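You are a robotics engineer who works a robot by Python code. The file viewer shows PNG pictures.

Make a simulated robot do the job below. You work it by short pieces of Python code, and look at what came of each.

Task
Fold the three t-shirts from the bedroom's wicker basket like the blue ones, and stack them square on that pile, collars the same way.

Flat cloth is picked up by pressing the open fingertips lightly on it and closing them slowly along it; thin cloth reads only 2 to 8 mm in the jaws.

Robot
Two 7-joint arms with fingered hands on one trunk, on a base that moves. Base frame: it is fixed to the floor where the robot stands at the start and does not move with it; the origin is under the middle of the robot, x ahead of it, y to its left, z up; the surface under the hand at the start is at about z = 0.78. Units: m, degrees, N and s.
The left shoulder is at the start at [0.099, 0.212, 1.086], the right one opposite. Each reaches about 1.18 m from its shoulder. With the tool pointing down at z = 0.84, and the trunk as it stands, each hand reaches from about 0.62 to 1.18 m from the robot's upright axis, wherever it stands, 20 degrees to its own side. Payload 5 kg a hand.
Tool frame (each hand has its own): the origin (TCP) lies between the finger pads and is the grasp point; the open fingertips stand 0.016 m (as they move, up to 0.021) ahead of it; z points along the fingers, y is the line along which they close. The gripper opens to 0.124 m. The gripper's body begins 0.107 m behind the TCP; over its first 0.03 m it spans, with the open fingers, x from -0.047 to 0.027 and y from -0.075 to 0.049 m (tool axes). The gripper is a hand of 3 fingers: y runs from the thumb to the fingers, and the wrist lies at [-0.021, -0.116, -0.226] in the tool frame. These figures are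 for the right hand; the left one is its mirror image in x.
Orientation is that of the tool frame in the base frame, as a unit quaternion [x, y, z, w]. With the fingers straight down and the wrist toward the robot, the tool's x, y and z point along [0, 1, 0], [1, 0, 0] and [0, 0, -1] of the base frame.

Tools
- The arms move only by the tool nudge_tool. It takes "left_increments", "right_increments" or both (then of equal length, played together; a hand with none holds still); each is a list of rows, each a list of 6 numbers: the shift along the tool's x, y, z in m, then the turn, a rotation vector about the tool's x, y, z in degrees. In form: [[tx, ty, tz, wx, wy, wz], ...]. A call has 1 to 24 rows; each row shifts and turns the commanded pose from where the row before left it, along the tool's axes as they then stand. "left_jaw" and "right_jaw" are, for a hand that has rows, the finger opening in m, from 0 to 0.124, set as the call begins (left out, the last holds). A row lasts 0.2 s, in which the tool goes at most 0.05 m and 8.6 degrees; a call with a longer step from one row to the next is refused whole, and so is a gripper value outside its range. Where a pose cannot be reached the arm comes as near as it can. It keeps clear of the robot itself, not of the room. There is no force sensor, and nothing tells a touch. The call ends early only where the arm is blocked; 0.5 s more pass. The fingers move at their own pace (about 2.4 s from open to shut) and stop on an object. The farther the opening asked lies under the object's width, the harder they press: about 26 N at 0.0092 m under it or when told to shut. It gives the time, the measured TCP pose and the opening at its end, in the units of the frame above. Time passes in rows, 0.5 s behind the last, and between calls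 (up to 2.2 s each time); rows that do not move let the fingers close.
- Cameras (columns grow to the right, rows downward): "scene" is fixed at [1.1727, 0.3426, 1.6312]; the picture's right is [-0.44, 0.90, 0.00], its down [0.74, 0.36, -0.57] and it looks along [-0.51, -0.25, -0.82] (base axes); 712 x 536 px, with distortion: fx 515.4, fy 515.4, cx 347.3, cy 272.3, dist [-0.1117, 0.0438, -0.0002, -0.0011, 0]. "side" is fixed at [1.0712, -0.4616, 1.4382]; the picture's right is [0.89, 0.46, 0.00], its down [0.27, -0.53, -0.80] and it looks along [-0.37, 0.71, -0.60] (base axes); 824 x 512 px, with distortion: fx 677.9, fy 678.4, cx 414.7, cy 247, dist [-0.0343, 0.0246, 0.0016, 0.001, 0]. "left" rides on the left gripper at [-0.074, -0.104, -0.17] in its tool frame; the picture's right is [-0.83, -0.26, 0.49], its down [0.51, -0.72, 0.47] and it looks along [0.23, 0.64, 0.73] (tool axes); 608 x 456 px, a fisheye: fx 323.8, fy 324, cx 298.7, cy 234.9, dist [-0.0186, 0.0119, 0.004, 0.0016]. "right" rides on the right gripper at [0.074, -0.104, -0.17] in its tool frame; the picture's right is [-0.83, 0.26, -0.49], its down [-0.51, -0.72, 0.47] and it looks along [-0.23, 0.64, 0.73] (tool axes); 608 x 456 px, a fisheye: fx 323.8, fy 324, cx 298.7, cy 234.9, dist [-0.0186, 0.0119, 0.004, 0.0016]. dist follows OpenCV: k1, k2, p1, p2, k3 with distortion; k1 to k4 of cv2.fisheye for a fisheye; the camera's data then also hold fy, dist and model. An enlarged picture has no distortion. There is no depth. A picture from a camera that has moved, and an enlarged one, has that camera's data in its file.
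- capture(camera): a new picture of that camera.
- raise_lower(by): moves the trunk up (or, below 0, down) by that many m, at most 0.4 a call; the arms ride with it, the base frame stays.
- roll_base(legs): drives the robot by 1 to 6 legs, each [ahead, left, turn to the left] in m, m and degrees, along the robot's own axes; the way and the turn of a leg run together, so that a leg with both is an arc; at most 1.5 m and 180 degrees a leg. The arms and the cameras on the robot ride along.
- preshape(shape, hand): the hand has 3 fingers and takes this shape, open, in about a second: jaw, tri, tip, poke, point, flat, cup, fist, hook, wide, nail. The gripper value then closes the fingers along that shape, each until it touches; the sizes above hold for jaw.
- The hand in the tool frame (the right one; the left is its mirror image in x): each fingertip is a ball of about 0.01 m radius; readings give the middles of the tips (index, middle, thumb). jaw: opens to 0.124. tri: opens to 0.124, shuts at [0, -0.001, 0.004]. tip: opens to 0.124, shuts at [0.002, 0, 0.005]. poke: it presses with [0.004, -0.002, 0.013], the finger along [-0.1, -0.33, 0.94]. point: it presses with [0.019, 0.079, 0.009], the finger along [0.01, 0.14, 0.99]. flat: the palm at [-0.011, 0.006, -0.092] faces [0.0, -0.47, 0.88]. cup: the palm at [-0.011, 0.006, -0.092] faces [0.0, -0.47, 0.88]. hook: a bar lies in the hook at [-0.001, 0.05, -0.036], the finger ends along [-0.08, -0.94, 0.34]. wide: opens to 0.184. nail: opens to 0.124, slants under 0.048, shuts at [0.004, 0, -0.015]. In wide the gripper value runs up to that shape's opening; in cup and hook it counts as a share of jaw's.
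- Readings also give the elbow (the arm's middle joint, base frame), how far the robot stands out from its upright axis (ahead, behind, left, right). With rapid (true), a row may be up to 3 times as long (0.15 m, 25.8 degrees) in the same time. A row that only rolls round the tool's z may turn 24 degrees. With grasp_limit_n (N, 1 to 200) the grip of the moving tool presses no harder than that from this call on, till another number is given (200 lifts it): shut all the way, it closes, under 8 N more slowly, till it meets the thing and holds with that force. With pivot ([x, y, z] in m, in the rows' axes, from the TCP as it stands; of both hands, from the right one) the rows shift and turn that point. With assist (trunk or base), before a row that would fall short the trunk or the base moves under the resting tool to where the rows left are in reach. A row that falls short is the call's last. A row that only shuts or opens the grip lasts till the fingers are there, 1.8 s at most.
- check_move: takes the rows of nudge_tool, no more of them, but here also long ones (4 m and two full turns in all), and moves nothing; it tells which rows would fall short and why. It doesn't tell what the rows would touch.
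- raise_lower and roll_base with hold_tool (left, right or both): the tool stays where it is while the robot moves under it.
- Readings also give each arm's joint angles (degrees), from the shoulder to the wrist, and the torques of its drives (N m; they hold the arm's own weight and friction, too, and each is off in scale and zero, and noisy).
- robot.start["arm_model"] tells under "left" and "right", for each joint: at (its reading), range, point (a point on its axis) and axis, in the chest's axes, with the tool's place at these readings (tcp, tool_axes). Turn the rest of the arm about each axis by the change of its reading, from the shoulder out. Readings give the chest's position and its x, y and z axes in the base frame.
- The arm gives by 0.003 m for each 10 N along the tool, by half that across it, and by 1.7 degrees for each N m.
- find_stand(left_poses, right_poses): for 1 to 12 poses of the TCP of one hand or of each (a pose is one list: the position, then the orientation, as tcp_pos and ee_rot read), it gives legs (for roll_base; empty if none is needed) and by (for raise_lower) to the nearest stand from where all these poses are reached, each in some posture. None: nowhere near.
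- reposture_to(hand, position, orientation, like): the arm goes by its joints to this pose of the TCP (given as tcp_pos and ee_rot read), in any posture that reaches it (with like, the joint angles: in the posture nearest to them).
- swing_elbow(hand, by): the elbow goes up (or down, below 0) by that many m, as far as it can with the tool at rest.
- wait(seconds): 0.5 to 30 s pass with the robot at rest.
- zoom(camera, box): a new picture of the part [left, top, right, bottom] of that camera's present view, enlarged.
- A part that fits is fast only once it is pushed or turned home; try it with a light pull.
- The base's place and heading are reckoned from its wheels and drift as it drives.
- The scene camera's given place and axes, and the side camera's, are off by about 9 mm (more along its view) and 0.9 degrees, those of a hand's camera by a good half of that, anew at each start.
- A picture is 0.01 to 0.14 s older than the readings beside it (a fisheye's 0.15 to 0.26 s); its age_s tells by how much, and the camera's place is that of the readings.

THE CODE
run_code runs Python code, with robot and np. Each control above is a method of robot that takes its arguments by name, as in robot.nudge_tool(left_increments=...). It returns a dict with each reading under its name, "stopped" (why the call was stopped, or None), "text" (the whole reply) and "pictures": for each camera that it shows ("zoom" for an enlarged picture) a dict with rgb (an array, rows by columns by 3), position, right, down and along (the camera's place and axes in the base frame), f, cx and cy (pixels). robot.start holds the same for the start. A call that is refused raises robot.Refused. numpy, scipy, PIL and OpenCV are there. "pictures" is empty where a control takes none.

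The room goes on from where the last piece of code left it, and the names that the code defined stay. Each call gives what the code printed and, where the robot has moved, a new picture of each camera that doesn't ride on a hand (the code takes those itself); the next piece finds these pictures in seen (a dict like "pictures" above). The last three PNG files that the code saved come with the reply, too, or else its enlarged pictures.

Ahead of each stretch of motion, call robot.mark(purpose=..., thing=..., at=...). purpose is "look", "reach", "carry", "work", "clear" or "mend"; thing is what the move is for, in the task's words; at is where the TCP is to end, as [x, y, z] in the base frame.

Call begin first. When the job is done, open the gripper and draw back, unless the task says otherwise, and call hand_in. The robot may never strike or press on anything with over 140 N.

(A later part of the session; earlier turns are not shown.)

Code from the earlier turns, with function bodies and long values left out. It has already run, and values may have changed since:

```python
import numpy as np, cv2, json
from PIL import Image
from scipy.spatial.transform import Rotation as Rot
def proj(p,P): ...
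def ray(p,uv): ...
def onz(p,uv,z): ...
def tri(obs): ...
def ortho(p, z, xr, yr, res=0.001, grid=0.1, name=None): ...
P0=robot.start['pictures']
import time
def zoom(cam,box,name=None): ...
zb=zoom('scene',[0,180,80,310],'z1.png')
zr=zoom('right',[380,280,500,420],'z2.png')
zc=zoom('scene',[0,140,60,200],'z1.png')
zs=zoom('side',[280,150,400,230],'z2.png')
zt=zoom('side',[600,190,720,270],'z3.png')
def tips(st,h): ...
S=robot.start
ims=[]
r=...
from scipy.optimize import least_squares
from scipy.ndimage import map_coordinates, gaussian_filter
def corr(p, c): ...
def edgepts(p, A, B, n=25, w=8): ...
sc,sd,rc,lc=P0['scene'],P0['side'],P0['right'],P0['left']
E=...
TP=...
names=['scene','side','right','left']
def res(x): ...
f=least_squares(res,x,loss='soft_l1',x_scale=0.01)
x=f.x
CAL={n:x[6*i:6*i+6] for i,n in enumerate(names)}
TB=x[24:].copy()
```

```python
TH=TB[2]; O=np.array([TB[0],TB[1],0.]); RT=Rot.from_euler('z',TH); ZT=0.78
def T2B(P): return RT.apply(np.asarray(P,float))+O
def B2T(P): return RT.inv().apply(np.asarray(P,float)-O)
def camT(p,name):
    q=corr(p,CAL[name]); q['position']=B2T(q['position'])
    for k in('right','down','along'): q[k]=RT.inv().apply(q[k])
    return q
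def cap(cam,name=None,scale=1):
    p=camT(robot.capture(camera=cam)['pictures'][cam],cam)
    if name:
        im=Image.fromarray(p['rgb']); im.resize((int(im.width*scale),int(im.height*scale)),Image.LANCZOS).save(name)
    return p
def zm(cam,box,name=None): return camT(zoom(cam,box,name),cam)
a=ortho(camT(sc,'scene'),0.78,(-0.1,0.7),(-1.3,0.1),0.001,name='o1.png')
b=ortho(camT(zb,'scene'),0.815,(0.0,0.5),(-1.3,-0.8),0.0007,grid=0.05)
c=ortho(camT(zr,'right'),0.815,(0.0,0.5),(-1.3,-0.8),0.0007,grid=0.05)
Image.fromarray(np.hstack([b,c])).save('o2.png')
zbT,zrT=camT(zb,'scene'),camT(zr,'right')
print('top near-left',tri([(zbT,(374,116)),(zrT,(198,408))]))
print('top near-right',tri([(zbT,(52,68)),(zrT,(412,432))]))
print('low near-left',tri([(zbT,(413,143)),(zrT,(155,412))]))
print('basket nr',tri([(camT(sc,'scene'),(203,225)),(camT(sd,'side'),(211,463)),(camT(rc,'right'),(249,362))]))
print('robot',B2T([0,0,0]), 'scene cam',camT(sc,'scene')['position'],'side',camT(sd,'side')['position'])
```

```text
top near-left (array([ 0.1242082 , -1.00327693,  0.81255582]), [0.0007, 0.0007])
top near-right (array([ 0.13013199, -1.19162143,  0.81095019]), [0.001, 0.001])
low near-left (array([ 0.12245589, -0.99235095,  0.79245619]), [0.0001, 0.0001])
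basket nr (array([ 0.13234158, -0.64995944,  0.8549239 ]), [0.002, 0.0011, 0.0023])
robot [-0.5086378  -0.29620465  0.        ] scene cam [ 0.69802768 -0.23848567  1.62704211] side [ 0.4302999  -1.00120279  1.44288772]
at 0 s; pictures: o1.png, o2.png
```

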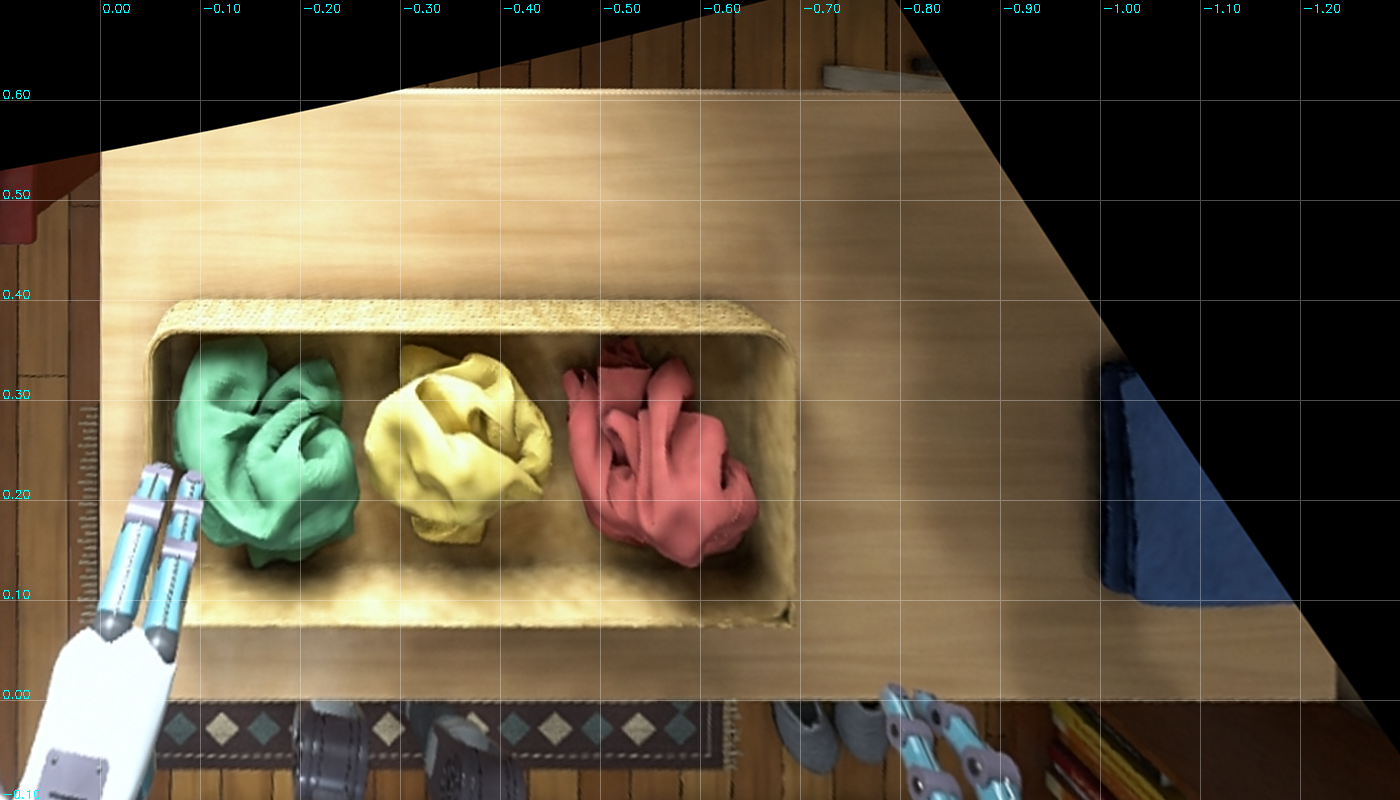

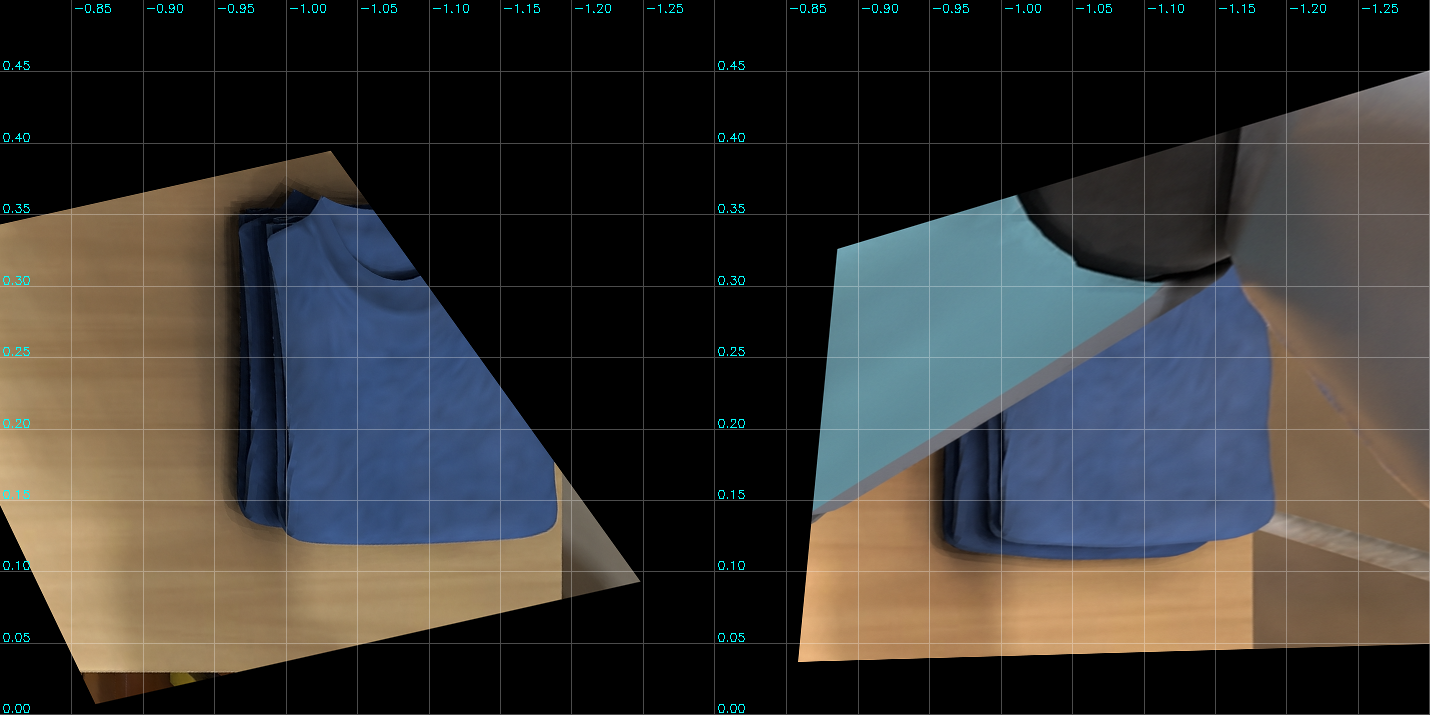

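```python
r1=zm('scene',[185,250,305,365],'z1.png')
r2=zm('side',[255,335,475,500],'z2.png')
r3=zm('right',[105,180,250,345],'z3.png')
```

```text
at 0 s; pictures: z1.png, z2.png, z3.png
```

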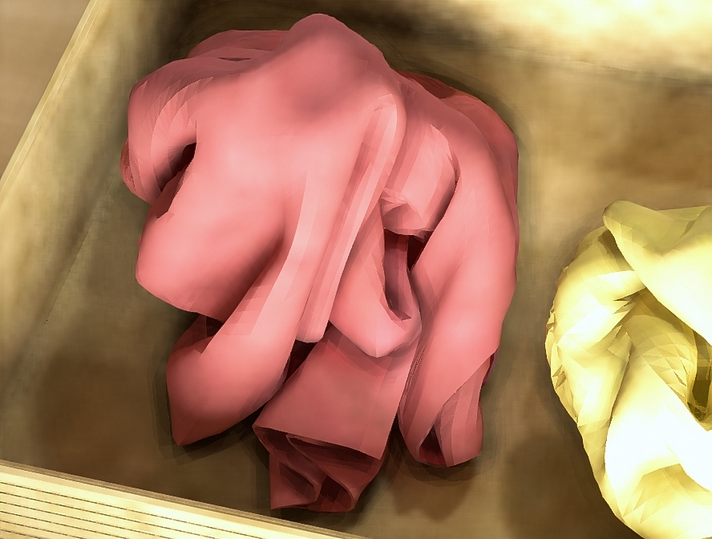

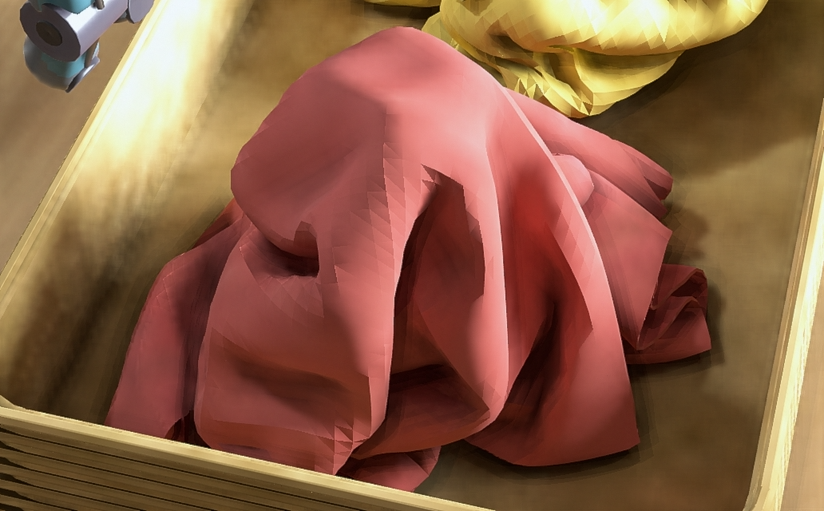

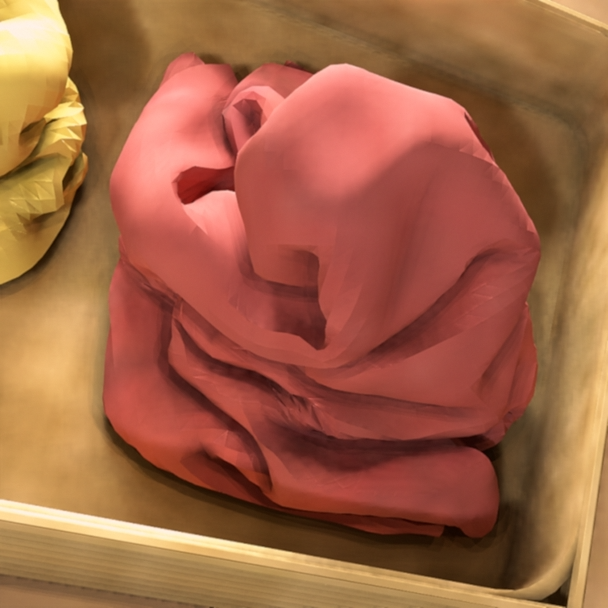

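```python
def enh(p,name=None,g=1.0,clip=3.0,sc=1.5):
    im=p['rgb'] if isinstance(p,dict) else p
    lab=cv2.cvtColor(im,cv2.COLOR_RGB2LAB); lab[...,0]=cv2.createCLAHE(clip,(4,4)).apply(lab[...,0])
    o=cv2.cvtColor(lab,cv2.COLOR_LAB2RGB); o=cv2.resize(o,None,fx=sc,fy=sc,interpolation=cv2.INTER_CUBIC)
    if name: Image.fromarray(o).save(name)
    return o
r4=zm('scene',[195,300,285,365]); enh(r4,'z1.png',sc=2)
r5=zm('side',[345,380,475,490]); enh(r5,'z2.png',sc=2)
r6=zm('left',[510,80,608,215]); enh(r6,'z3.png',sc=2);
```

```text
at 0 s; pictures: z1.png, z2.png, z3.png
```

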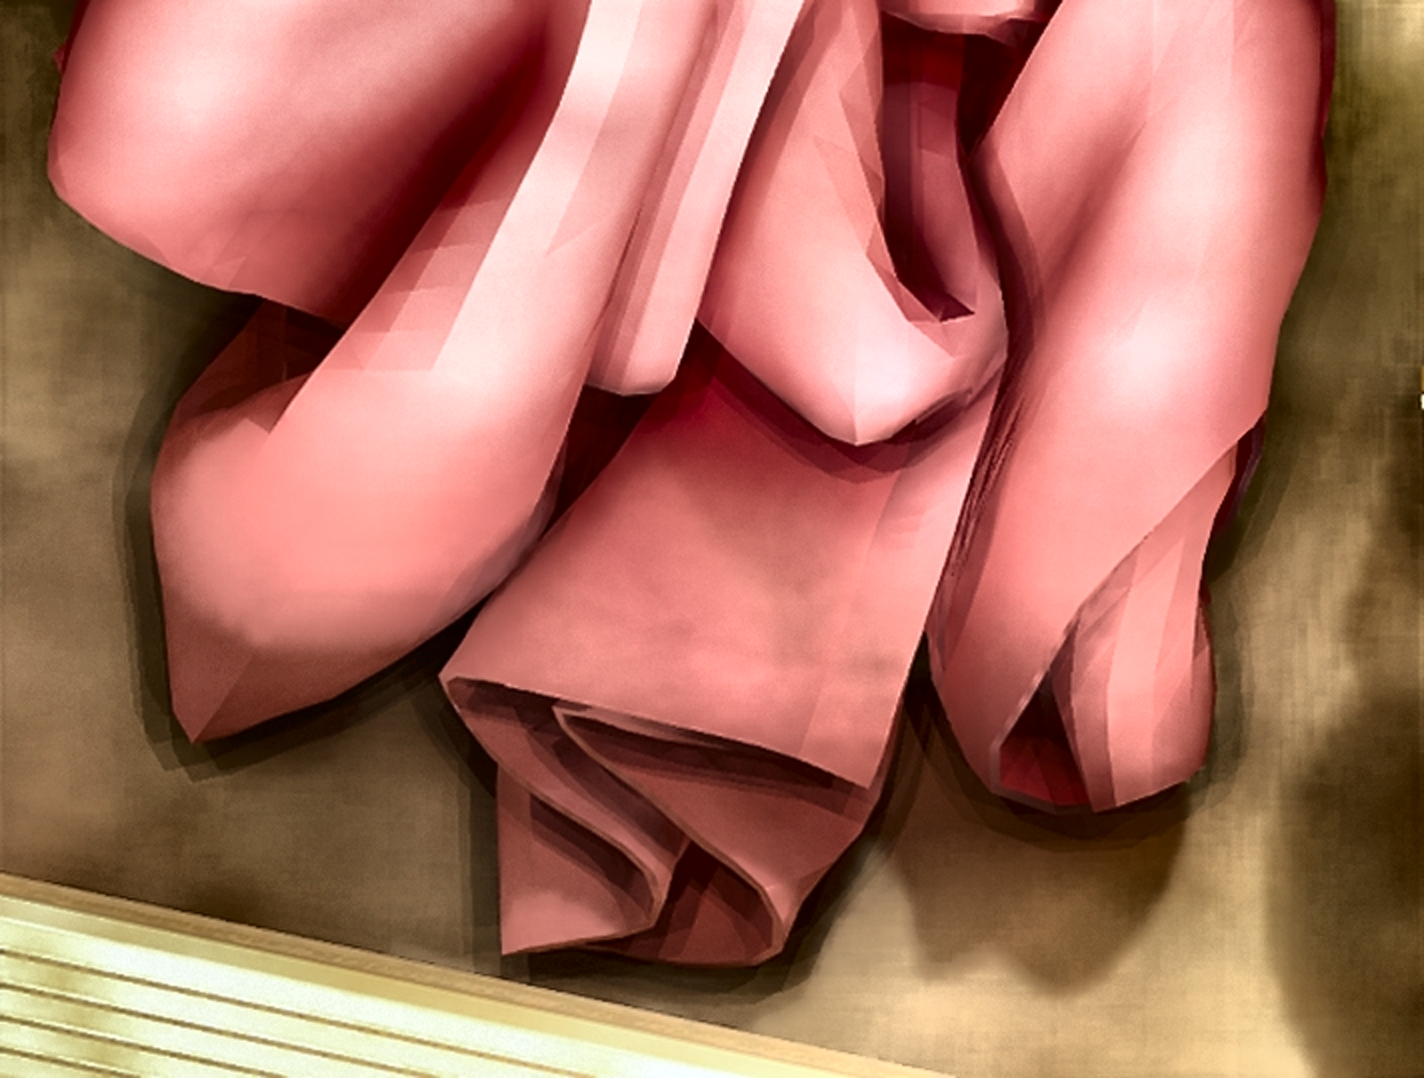

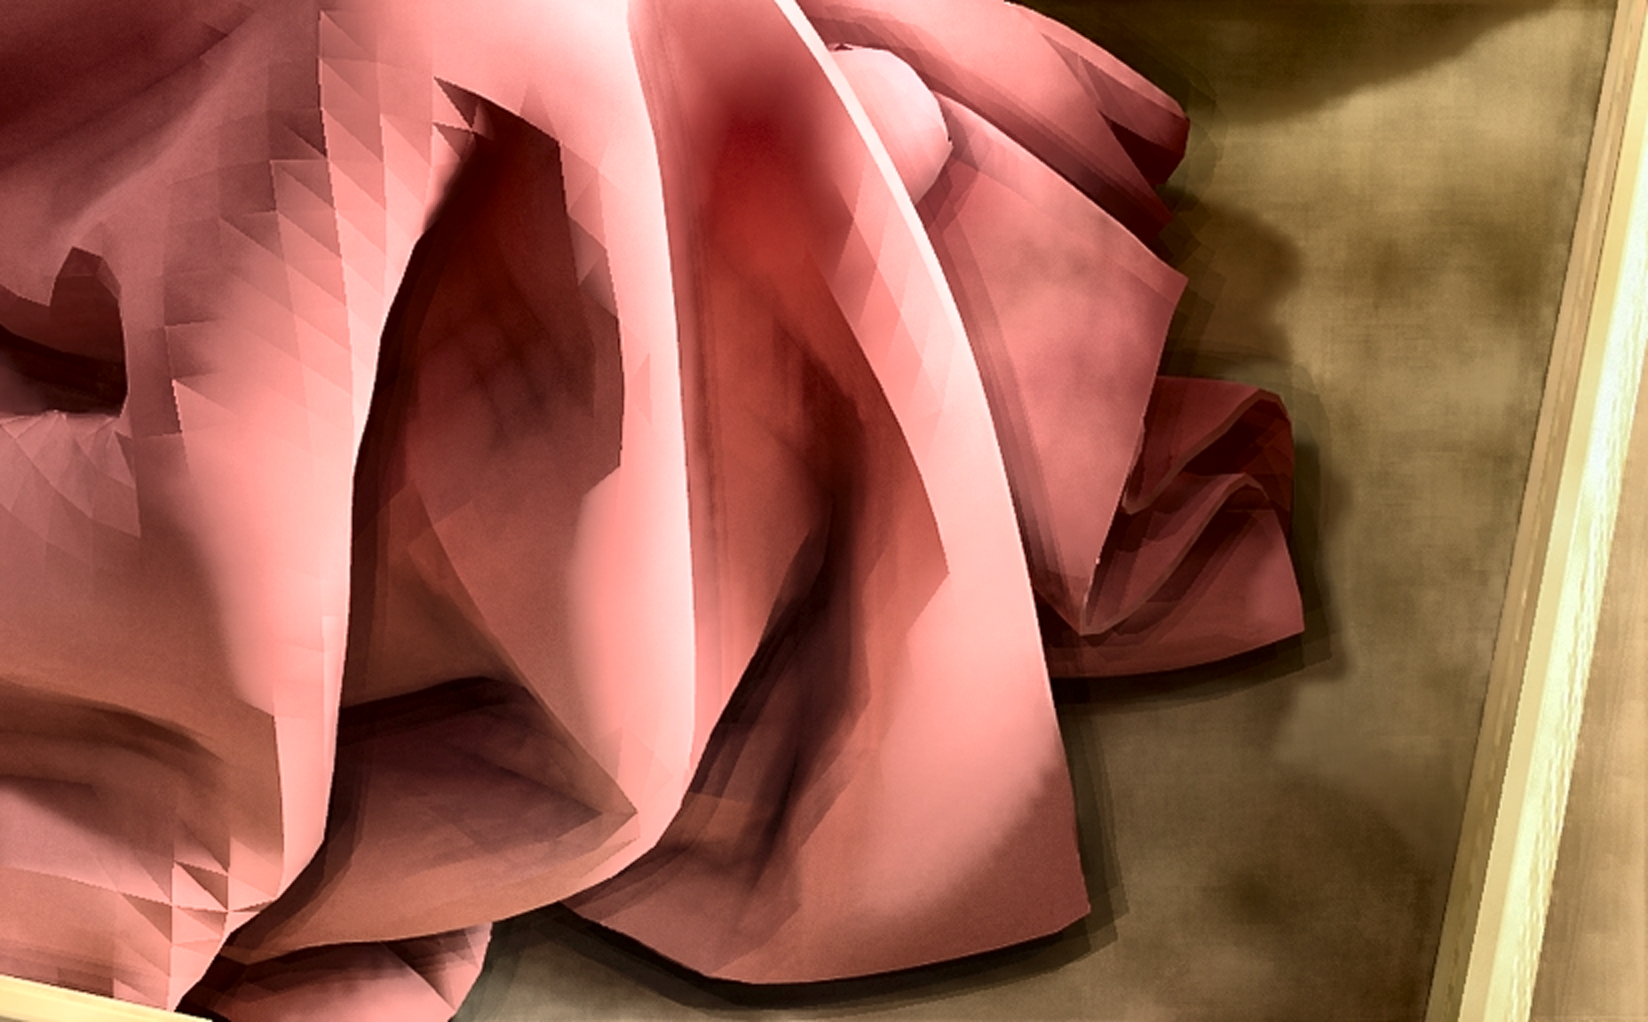

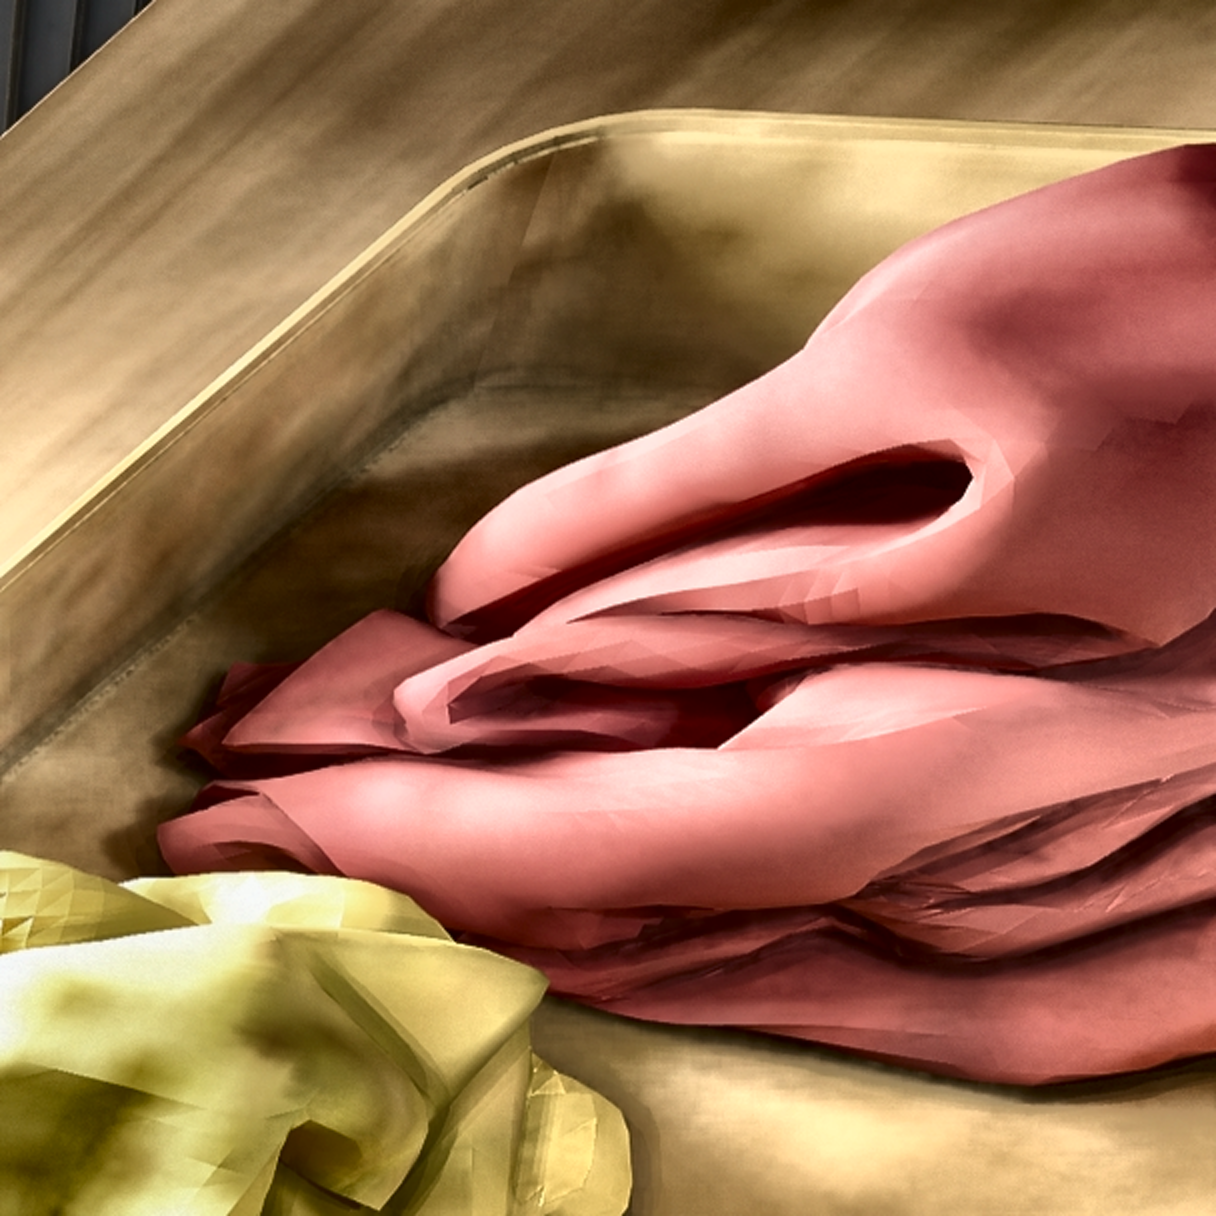

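```python
AM=robot.start['arm_model']
def fk(h,q,full=False):
    m=AM[h]; R=np.eye(3); t=np.zeros(3); pts=[];axs=[]
    for i in range(7):
        a=np.array(m['axis'][i]); a=a/np.linalg.norm(a); p=np.array(m['point'][i])
        pts.append(R@p+t); axs.append(R@a)
        th=np.radians(q[i]-m['at'][i]); K=np.array([[0,-a[2],a[1]],[a[2],0,-a[0]],[-a[1],a[0],0]])
        Ri=np.eye(3)+np.sin(th)*K+(1-np.cos(th))*K@K
        t=R@(p-Ri@p)+t; R=R@Ri
    P=R@np.array(m['tcp'])+t; Rt=R@np.array(m['tool_axes']).T
    return (P,Rt,np.array(pts),np.array(axs)) if full else (P,Rt)
def ik(h,P,R,q0,it=60,cen=0.0):
    rg=np.array(AM[h]['range']); q=np.array(q0,float); mid=rg.mean(1); hw=(rg[:,1]-rg[:,0])/2
    for k in range(it):
        p,r,pts,axs=fk(h,q,True)
        e=np.r_[P-p,0.3*Rot.from_matrix(R@r.T).as_rotvec()]
        if np.linalg.norm(e)<3e-4 and (cen==0 or k>25): break
        J=np.vstack([np.cross(axs,p-pts).T,0.3*axs.T]); w=np.ones(7)
        for _ in range(3):
            Jw=J*w; Ji=Jw.T@np.linalg.inv(Jw@Jw.T+4e-4*np.eye(6)); dq=Ji@e
            if cen and k<it-10: dq+=(np.eye(7)-Ji@Jw)@(-cen*w*((q-mid)/hw)**5)
            dq=np.degrees(dq*w); s=np.abs(dq).max(); dq*=min(1,15/max(s,1e-9))
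            hit=((q+dq>rg[:,1])&(q>=rg[:,1]-.01))|((q+dq<rg[:,0])&(q<=rg[:,0]+.01))
            if not (hit&(w>0)).any(): break
            w[hit]=0
        q=np.clip(q+dq,rg[:,0],rg[:,1])
    p,r=fk(h,q); return q,np.linalg.norm(np.r_[P-p,0.3*Rot.from_matrix(R@r.T).as_rotvec()])
def ori(yaw=0,tilt=0,roll=0):
    # table frame. yaw: heading of tool y (thumb->fingers); tilt: fingers lean forward along that heading; roll: lean to the left of it
    R0=Rot.from_matrix(np.array([[0,1,0],[1,0,0],[0,0,-1]],float).T)
    return Rot.from_euler('z',yaw,degrees=True)*Rot.from_euler('x',roll,degrees=True)*Rot.from_euler('y',-tilt,degrees=True)*R0
Cp=np.array(S['chest position']);Ca=np.array(S['chest axes']).T
def reach(h,Pt,Rt,stand,cp=Cp,ca=Ca):
    P=ca.T@(np.array(Pt)-[stand[0],stand[1],0]-cp); R=ca.T@Rt.as_matrix()
    q,e=ik(h,P,R,AM[h]['at'],cen=0.3); el=ca@fk(h,q,True)[2][3]+cp+[stand[0],stand[1],0]
    return q,e,el
stand=(-0.58,-0.78)
for h,Ys in (('left',[-0.2,-0.65,-0.8,-1.0]),('right',[-0.6,-0.8,-1.0,-1.19])):
  for yaw in (0,45,90):
    yw=yaw*(1 if h=='right' else -1)
    for Y in Ys:
        print(h,yaw,Y,[('ok' if (r:=reach(h,(X,Y,0.79),ori(yw),stand))[1]<0.002 else '--')+' j6=%d ez=%.2f'%(r[0][5],r[2][2]) for X in (0.0,0.1,0.3,0.5)])
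def qB(R): return list((RT*R).as_quat())
lp=[list(T2B(p))+qB(ori(-20)) for p in [(0.25,-0.2,0.82),(0.03,-0.7,0.79),(0.5,-0.68,0.79),(0.33,-1.0,0.84)]]
rp=[list(T2B(p))+qB(ori(20)) for p in [(0.34,-0.58,0.8),(0.03,-0.95,0.79),(0.5,-0.98,0.79),(0.33,-1.19,0.84)]]
print(robot.find_stand(left_poses=lp,right_poses=rp)['text'])
```

```text
left 0 -0.2 ['ok j6=-71 ez=0.89', 'ok j6=-68 ez=0.91', 'ok j6=-72 ez=0.89', '-- j6=-57 ez=1.02']
left 0 -0.65 ['ok j6=-90 ez=0.99', 'ok j6=-91 ez=0.91', 'ok j6=-84 ez=0.88', 'ok j6=-68 ez=0.94']
left 0 -0.8 ['ok j6=-94 ez=1.04', 'ok j6=-96 ez=0.94', 'ok j6=-87 ez=0.90', 'ok j6=-66 ez=0.97']
left 0 -1.0 ['ok j6=-96 ez=1.07', 'ok j6=-96 ez=0.99', 'ok j6=-85 ez=0.94', '-- j6=-53 ez=1.05']
left 45 -0.2 ['ok j6=-75 ez=0.93', 'ok j6=-75 ez=0.93', 'ok j6=-82 ez=0.94', '-- j6=-72 ez=1.08']
left 45 -0.65 ['ok j6=-75 ez=0.87', 'ok j6=-74 ez=0.87', 'ok j6=-73 ez=0.88', 'ok j6=-66 ez=1.01']
left 45 -0.8 ['ok j6=-80 ez=0.87', 'ok j6=-77 ez=0.87', 'ok j6=-72 ez=0.88', '-- j6=-58 ez=1.05']
left 45 -1.0 ['ok j6=-82 ez=0.91', 'ok j6=-77 ez=0.89', 'ok j6=-68 ez=0.92', '-- j6=-50 ez=1.06']
left 90 -0.2 ['ok j6=-90 ez=1.00', 'ok j6=-96 ez=0.98', '-- j6=-104 ez=1.07', '-- j6=-98 ez=1.04']
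left 90 -0.65 ['ok j6=-76 ez=0.89', 'ok j6=-78 ez=0.90', 'ok j6=-84 ez=0.93', '-- j6=-83 ez=1.07']
left 90 -0.8 ['ok j6=-74 ez=0.88', 'ok j6=-76 ez=0.89', 'ok j6=-80 ez=0.93', '-- j6=-78 ez=1.07']
left 90 -1.0 ['ok j6=-72 ez=0.88', 'ok j6=-72 ez=0.90', 'ok j6=-74 ez=0.96', '-- j6=-69 ez=1.06']
right 0 -0.6 ['ok j6=-95 ez=1.07', 'ok j6=-92 ez=1.02', 'ok j6=-83 ez=0.97', '-- j6=-51 ez=1.06']
right 0 -0.8 ['ok j6=-93 ez=1.03', 'ok j6=-90 ez=0.98', 'ok j6=-81 ez=0.94', 'ok j6=-65 ez=0.98']
right 0 -1.0 ['ok j6=-82 ez=0.98', 'ok j6=-82 ez=0.95', 'ok j6=-76 ez=0.93', 'ok j6=-65 ez=0.96']
right 0 -1.19 ['ok j6=-50 ez=1.13', 'ok j6=-65 ez=0.99', 'ok j6=-69 ez=0.93', 'ok j6=-60 ez=0.98']
right 45 -0.6 ['ok j6=-78 ez=0.93', 'ok j6=-74 ez=0.92', 'ok j6=-66 ez=0.93', '-- j6=-51 ez=1.05']
right 45 -0.8 ['ok j6=-75 ez=0.91', 'ok j6=-72 ez=0.90', 'ok j6=-68 ez=0.91', 'ok j6=-60 ez=1.03']
right 45 -1.0 ['ok j6=-64 ez=0.94', 'ok j6=-66 ez=0.92', 'ok j6=-69 ez=0.91', 'ok j6=-66 ez=1.04']
right 45 -1.19 ['ok j6=-40 ez=1.13', 'ok j6=-63 ez=0.96', 'ok j6=-72 ez=0.93', '-- j6=-70 ez=1.02']
right 90 -0.6 ['ok j6=-69 ez=0.90', 'ok j6=-70 ez=0.91', 'ok j6=-74 ez=0.96', '-- j6=-72 ez=1.02']
right 90 -0.8 ['ok j6=-72 ez=0.90', 'ok j6=-74 ez=0.91', 'ok j6=-79 ez=0.94', '-- j6=-79 ez=1.07']
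right 90 -1.0 ['ok j6=-75 ez=0.93', 'ok j6=-78 ez=0.92', 'ok j6=-85 ez=0.95', '-- j6=-84 ez=1.06']
right 90 -1.19 ['ok j6=-81 ez=0.97', 'ok j6=-86 ez=0.95', 'ok j6=-94 ez=0.98', '-- j6=-93 ez=1.04']
legs: [[0.375, -0.15, 0.0]]
by: 0.2
at 0 s; pictures: scene, side
```

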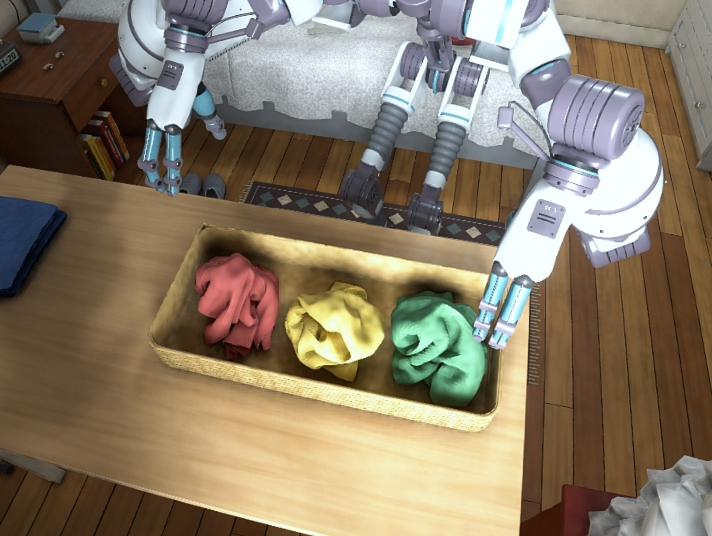

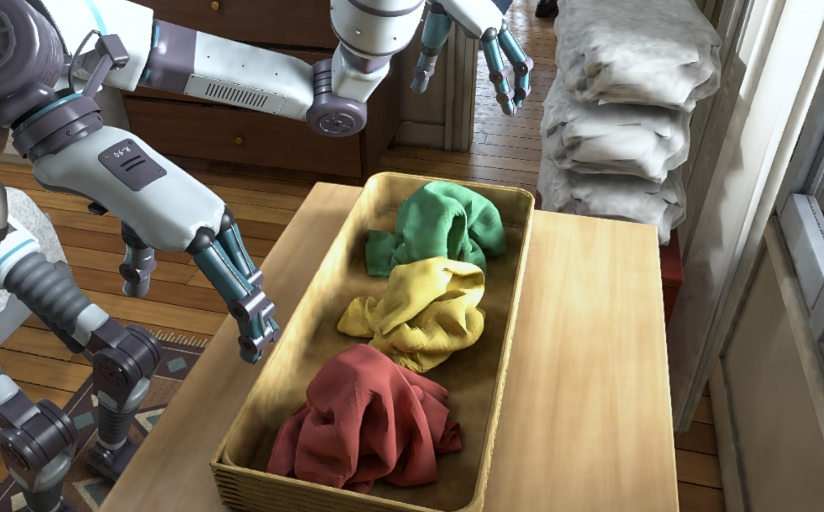

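```python
print('corner',tri([(r4,(195/2,740/2)),(r5,(1088/2,912/2))]))
print('hem pt',tri([(r4,(152/2,490/2)),(r5,(740/2,983/2))]))
print('sleeve c1',tri([(r4,(502/2,953/2)),(r5,(1303/2,630/2))]))
print('sleeve c2',tri([(r4,(868/2,785/2)),(r5,(1187/2,277/2)),(r6,(225/2,744/2))]))
print('sleeve c3',tri([(r4,(442/2,682/2)),(r5,(1085/2,632/2)),(r6,(385/2,610/2))]))
print('apex',tri([(r1,(320,25)),(r2,(395,40)),(r3,(330,90))]))
print('fold tip',tri([(r4,(55/2,170/2)),(r5,(660/2,840/2))]))
t0=time.time()
robot.mark(purpose='reach',thing='red t-shirt in the basket',at=list(T2B([0.33,-0.57,0.82])))
r=robot.raise_lower(by=0.12); print(r['text']); print(time.time()-t0)
```

```text
corner (array([ 0.35174293, -0.57035467,  0.79262849]), [0.0006, 0.0006])
hem pt (array([ 0.31687729, -0.58828224,  0.78890704]), [0.003, 0.003])
sleeve c1 (array([ 0.36959455, -0.5263188 ,  0.79379163]), [0.0004, 0.0004])
sleeve c2 (array([ 0.34696675, -0.48565309,  0.80478059]), [0.0037, 0.0004, 0.0036])
sleeve c3 (array([ 0.34566888, -0.53866675,  0.80311829]), [0.0036, 0.001, 0.0042])
apex (array([ 0.25082585, -0.52284297,  0.93429709]), [0.0077, 0.0085, 0.0057])
fold tip (array([ 0.30563567, -0.59718413,  0.8314661 ]), [0.0027, 0.0027])
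t: 2.1
left_tcp_pos: [0.7296, 0.371, 1.1511]
left_ee_rot: [0.707, 0.707, -0.002, 0.0]
left_opening: 0.1239
left_shape: jaw
left_fingertips: [[-0.0091, 0.0711, 0.0048], [0.016, 0.0714, 0.0052], [0.0001, -0.072, 0.0021]]
left_joint angles: [84.6, 43.5, -12.2, 109.3, 49.6, -112.3, 23.7]
left_joint torques: [37.78, 10.26, 9.77, 2.71, 0.16, 1.57, -0.17]
left_elbow: [0.3859, 0.5365, 1.0241]
right_tcp_pos: [0.7042, -0.1595, 1.1583]
right_ee_rot: [0.707, 0.707, -0.001, -0.001]
right_opening: 0.1237
right_shape: jaw
right_fingertips: [[0.0087, 0.0711, 0.0035], [-0.0162, 0.072, 0.0049], [-0.0001, -0.0714, 0.0022]]
right_joint angles: [98.2, 36.1, -36.3, 117.1, 51.9, -115.1, 50.0]
right_joint torques: [42.61, 3.8, 9.64, -1.16, -0.57, 0.83, -0.11]
right_elbow: [0.4636, -0.4751, 1.0794]
trunk travel left (down, up): [-0.395, 0.168]
robot x, y, heading: [-0.0013, -0.0003, 0.4]
stands out: [0.826, 0.272, 0.629, 0.569]
chest position: [0.0627, -0.001, 1.2107]
chest axes: [[0.8657, 0.0, -0.5006], [0.0, 1.0, 0.0], [0.5006, 0.0, 0.8657]]
1.219996452331543
at 2 s; pictures: scene, side
```

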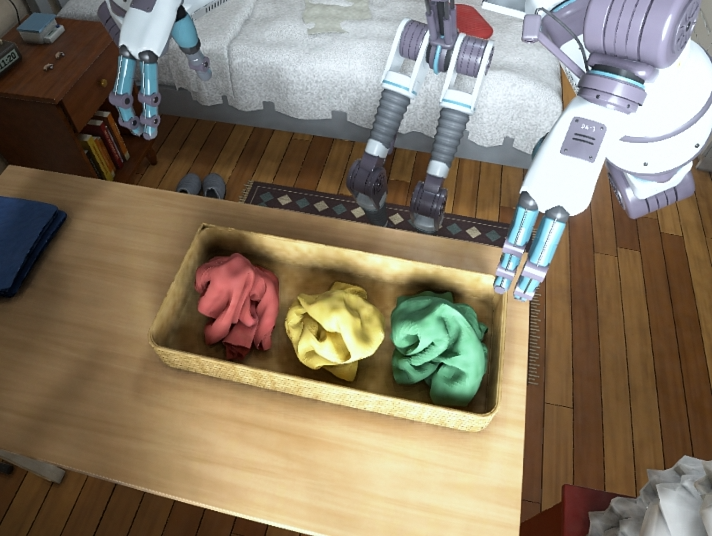

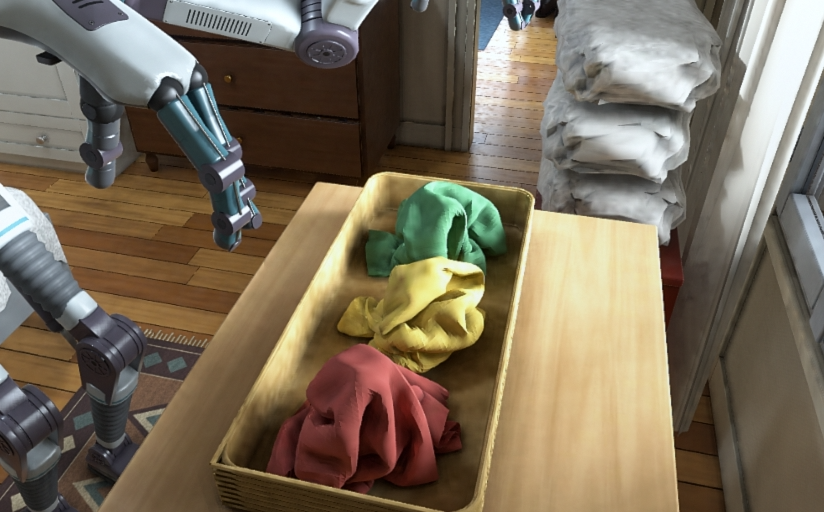

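```python
S1=r
def tipview(st,cam,h,pad=22,world=None):
    T=tips(st,h) if world is None else world
    base=corr(P0[cam],CAL[cam]); uv=proj(base,T); H,W=P0[cam]['rgb'].shape[:2]
    lo=np.maximum(uv.min(0)-pad,0); hi=np.minimum(uv.max(0)+pad,[W,H])
    p=zoom(cam,[lo[0],lo[1],hi[0],hi[1]]); q=corr(p,CAL[cam]); im=p['rgb'].copy()
    for t,u in zip(T,proj(q,T)):
        rr=0.01*p['f']/((t-q['position'])@q['along']); cv2.circle(im,(int(u[0]),int(u[1])),int(rr),(255,0,0),1); print(cam,h,u.round(0),round(rr))
    return p,im
a,ia=tipview(S1,'scene','right'); b,ib=tipview(S1,'scene','left'); c,ic=tipview(S1,'side','right')
Image.fromarray(np.hstack([ia,ib])).save('c1.png'); Image.fromarray(ic).save('c2.png')
cal2=(a,b,c)
Cp=np.array(r['chest position']);Ca=np.array(r['chest axes']).T
stand=(-0.48,-0.76)
for h,Ys in (('left',[-0.2,-0.65,-0.8,-1.0]),('right',[-0.6,-0.8,-1.0,-1.19])):
  for yaw in (0,45,90):
    yw=yaw*(1 if h=='right' else -1)
    for Y in Ys:
        print(h,yaw,Y,[('ok' if (rr:=reach(h,(X,Y,0.79),ori(yw),stand,Cp,Ca))[1]<0.002 else '--')+' j4=%d ez=%.2f'%(rr[0][3],rr[2][2]) for X in (0.0,0.1,0.3,0.5)])
```

```text
scene right [261. 424.] 36
scene right [189. 403.] 36
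scene right [535. 130.] 33
scene left [279. 418.] 35
scene left [363. 453.] 35
scene left [434.  91.] 31
side right [729. 305.] 57
side right [642. 388.] 59
side right [100. 128.] 53
left 0 -0.2 ['ok j4=123 ez=0.91', 'ok j4=113 ez=0.93', 'ok j4=87 ez=0.93', 'ok j4=41 ez=1.00']
left 0 -0.65 ['-- j4=144 ez=0.91', 'ok j4=133 ez=0.88', 'ok j4=104 ez=0.90', 'ok j4=66 ez=0.95']
left 0 -0.8 ['ok j4=136 ez=0.87', 'ok j4=125 ez=0.93', 'ok j4=98 ez=0.91', 'ok j4=58 ez=0.98']
left 0 -1.0 ['ok j4=116 ez=1.08', 'ok j4=107 ez=0.97', 'ok j4=80 ez=0.96', 'ok j4=25 ez=1.08']
left 45 -0.2 ['ok j4=110 ez=0.97', 'ok j4=99 ez=0.97', 'ok j4=69 ez=0.97', '-- j4=3 ez=1.13']
left 45 -0.65 ['ok j4=140 ez=0.89', 'ok j4=127 ez=0.89', 'ok j4=97 ez=0.91', 'ok j4=53 ez=0.98']
left 45 -0.8 ['ok j4=136 ez=0.86', 'ok j4=124 ez=0.88', 'ok j4=94 ez=0.91', 'ok j4=48 ez=1.00']
left 45 -1.0 ['ok j4=120 ez=0.88', 'ok j4=109 ez=0.90', 'ok j4=80 ez=0.95', 'ok j4=9 ez=1.10']
left 90 -0.2 ['ok j4=98 ez=1.07', 'ok j4=85 ez=1.04', 'ok j4=44 ez=1.04', '-- j4=23 ez=1.07']
left 90 -0.65 ['ok j4=129 ez=0.92', 'ok j4=115 ez=0.93', 'ok j4=81 ez=0.96', '-- j4=17 ez=1.08']
left 90 -0.8 ['ok j4=126 ez=0.89', 'ok j4=112 ez=0.91', 'ok j4=78 ez=0.96', '-- j4=17 ez=1.08']
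left 90 -1.0 ['ok j4=112 ez=0.90', 'ok j4=100 ez=0.92', 'ok j4=64 ez=0.98', '-- j4=17 ez=1.08']
right 0 -0.6 ['ok j4=125 ez=1.08', 'ok j4=115 ez=1.01', 'ok j4=89 ez=0.99', 'ok j4=44 ez=1.04']
right 0 -0.8 ['ok j4=141 ez=0.98', 'ok j4=130 ez=0.97', 'ok j4=102 ez=0.97', 'ok j4=63 ez=1.00']
right 0 -1.0 ['-- j4=144 ez=1.04', 'ok j4=133 ez=1.01', 'ok j4=105 ez=0.98', 'ok j4=66 ez=0.99']
right 0 -1.19 ['ok j4=135 ez=1.27', 'ok j4=125 ez=1.16', 'ok j4=98 ez=1.01', 'ok j4=57 ez=1.01']
right 45 -0.6 ['ok j4=127 ez=0.93', 'ok j4=116 ez=0.94', 'ok j4=87 ez=0.97', 'ok j4=36 ez=1.05']
right 45 -0.8 ['ok j4=139 ez=0.94', 'ok j4=126 ez=0.95', 'ok j4=96 ez=0.96', 'ok j4=52 ez=1.01']
right 45 -1.0 ['ok j4=137 ez=1.08', 'ok j4=125 ez=1.02', 'ok j4=95 ez=0.98', 'ok j4=50 ez=1.01']
right 45 -1.19 ['ok j4=124 ez=1.28', 'ok j4=113 ez=1.14', 'ok j4=84 ez=1.00', 'ok j4=28 ez=1.05']
right 90 -0.6 ['ok j4=119 ez=0.93', 'ok j4=106 ez=0.94', 'ok j4=71 ez=0.99', '-- j4=3 ez=1.12']
right 90 -0.8 ['ok j4=128 ez=0.95', 'ok j4=114 ez=0.96', 'ok j4=80 ez=0.98', '-- j4=17 ez=1.08']
right 90 -1.0 ['ok j4=126 ez=1.03', 'ok j4=112 ez=1.00', 'ok j4=78 ez=1.00', '-- j4=19 ez=1.08']
right 90 -1.19 ['ok j4=113 ez=1.17', 'ok j4=100 ez=1.04', 'ok j4=64 ez=1.02', '-- j4=2 ez=1.13']
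at 2 s; pictures: c1.png, c2.png
```

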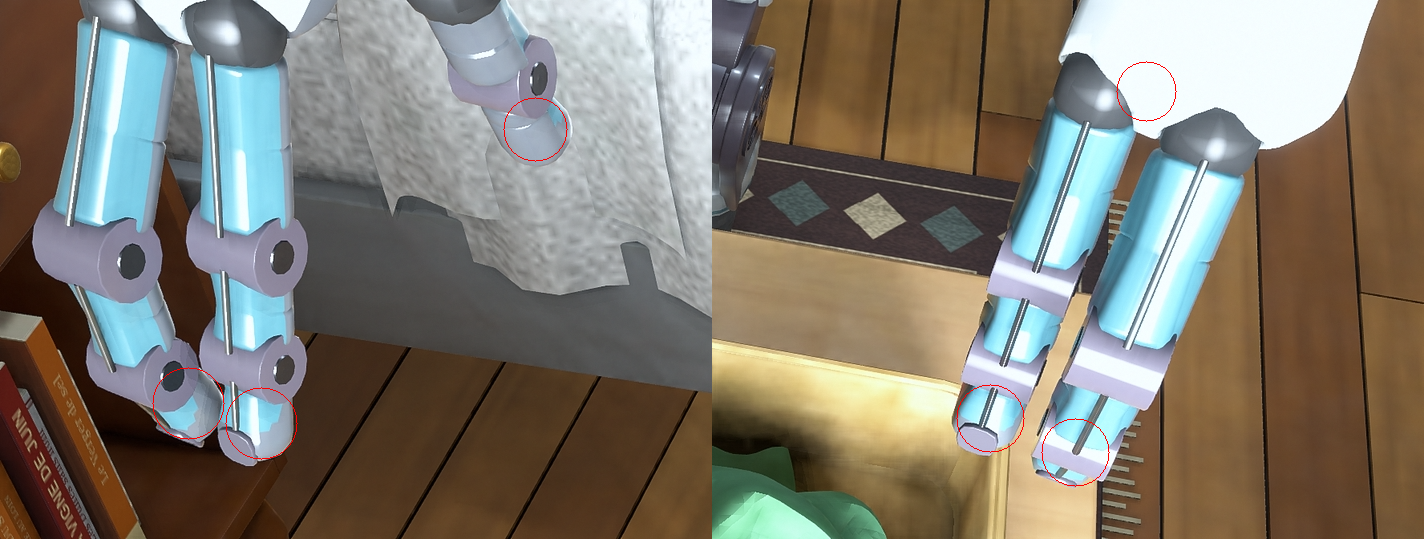

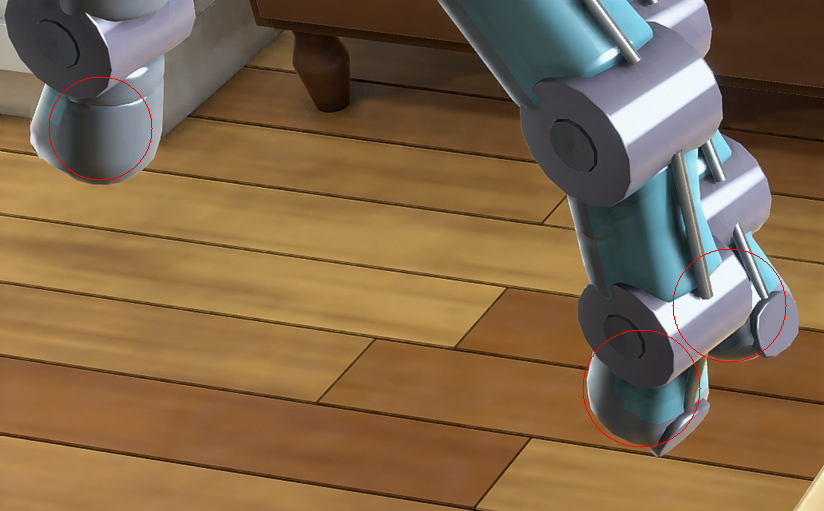

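```python
cur=B2T([r['robot x, y, heading'][0],r['robot x, y, heading'][1],0]); turn=np.degrees(TH)-r['robot x, y, heading'][2]
d=np.array([-0.50,-0.75,0])-cur; dl=Rot.from_euler('z',turn/2,degrees=True).apply(d)
print(dl,turn)
t0=time.time()
r=robot.roll_base(legs=[[float(dl[0]),float(dl[1]),float(turn)]]); print(r['text']); print(time.time()-t0)
print(B2T([r['robot x, y, heading'][0],r['robot x, y, heading'][1],0]))
ST=r
a,ia=tipview(r,'scene','left'); c,ic=tipview(r,'side','left')
Image.fromarray(ia).save('c1.png'); Image.fromarray(ic).save('c2.png')
```

```text
[ 0.06208052 -0.4496538   0.        ] 13.20385806969715
t: 6.3
left_tcp_pos: [0.7346, 0.1023, 1.1516]
left_ee_rot: [0.619, 0.785, 0.0, -0.001]
left_opening: 0.1239
left_shape: jaw
left_fingertips: [[-0.0091, 0.0711, 0.0048], [0.016, 0.0714, 0.0052], [0.0001, -0.072, 0.0021]]
left_joint angles: [84.6, 43.5, -12.2, 109.3, 49.6, -112.2, 23.7]
left_joint torques: [36.5, 11.06, 9.57, 2.76, 0.2, 1.72, -0.28]
left_elbow: [0.3597, 0.1824, 1.0262]
right_tcp_pos: [0.8329, -0.4199, 1.1585]
right_ee_rot: [0.62, 0.785, 0.0, -0.001]
right_opening: 0.1237
right_shape: jaw
right_fingertips: [[0.0087, 0.0711, 0.0035], [-0.0162, 0.072, 0.0049], [-0.0001, -0.0714, 0.0022]]
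right_joint angles: [98.3, 36.0, -36.2, 117.1, 52.0, -115.2, 50.0]
right_joint torques: [42.17, 4.59, 9.77, -1.45, -0.6, 0.92, -0.08]
right_elbow: [0.6713, -0.784, 1.0793]
trunk travel left (down, up): [-0.395, 0.168]
robot x, y, heading: [0.1088, -0.4275, 13.2]
stands out: [0.825, 0.272, 0.629, 0.57]
chest position: [0.1724, -0.415, 1.2099]
chest axes: [[0.842, 0.2017, -0.5003], [-0.2326, 0.9726, 0.0007], [0.4867, 0.1158, 0.8658]]
1.8664913177490234
[-0.5034414  -0.73730179  0.        ]
scene left [288. 430.] 35
scene left [373. 446.] 35
scene left [433.  99.] 31
side left [700. 303.] 45
side left [725. 258.] 44
side left [103. 213.] 43
at 6 s; pictures: scene, side, c1.png, c2.png
```

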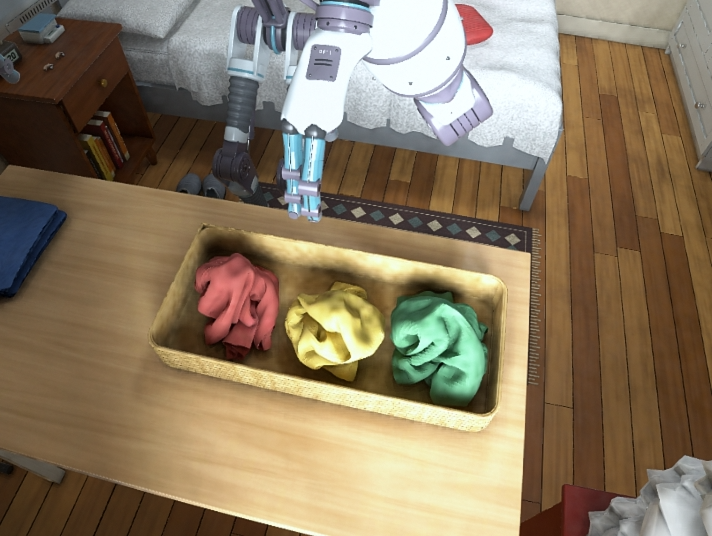

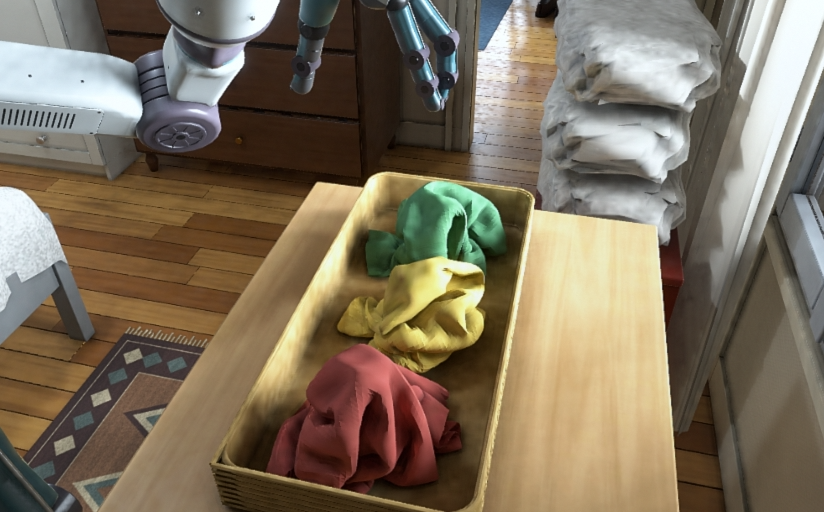

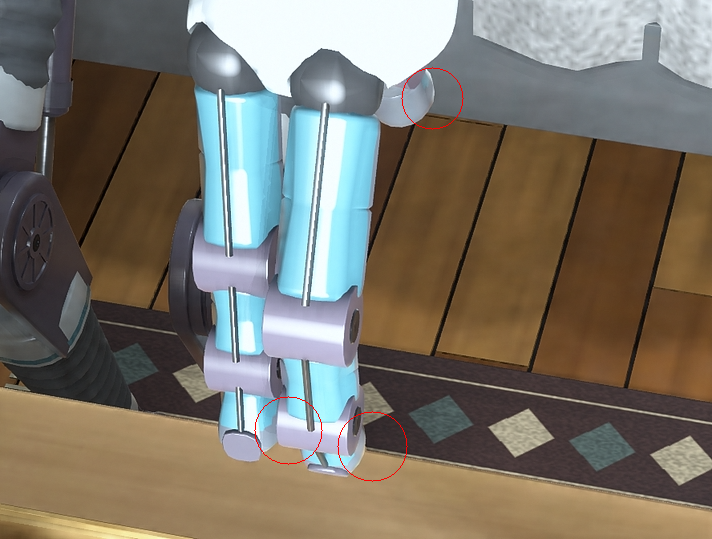

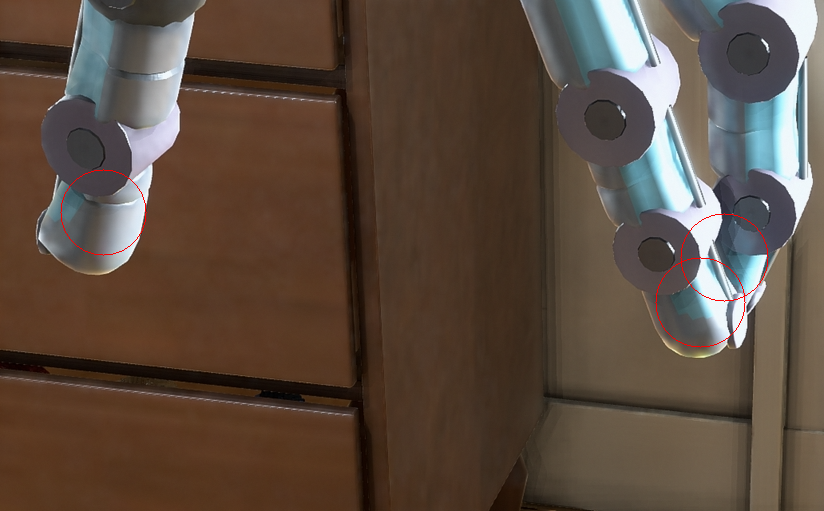

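```python
L1=robot.capture(camera='left')['pictures']['left']; R1=robot.capture(camera='right')['pictures']['right']
Image.fromarray(L1['rgb']).resize((1216,912),Image.LANCZOS).save('c1.png');Image.fromarray(R1['rgb']).resize((1216,912),Image.LANCZOS).save('c2.png')
cal3=(a,c)
T=tips(ST,'left')
print(T, tri([(corr(a,CAL['scene']),(249,423)),(corr(c,CAL['side']),(696,314))]), tri([(corr(a,CAL['scene']),(397,93)),(corr(c,CAL['side']),(97,229))]))
```

```text
[[0.80585413 0.11003795 1.14669764]
 [0.80029176 0.13451631 1.1463367 ]
 [0.6645587  0.08560887 1.14958935]] (array([0.80994516, 0.09978945, 1.14901995]), [0.0002, 0.0002]) (array([0.6696573 , 0.07522107, 1.1511212 ]), [0.0006, 0.0006])
at 6 s; pictures: c1.png, c2.png
```

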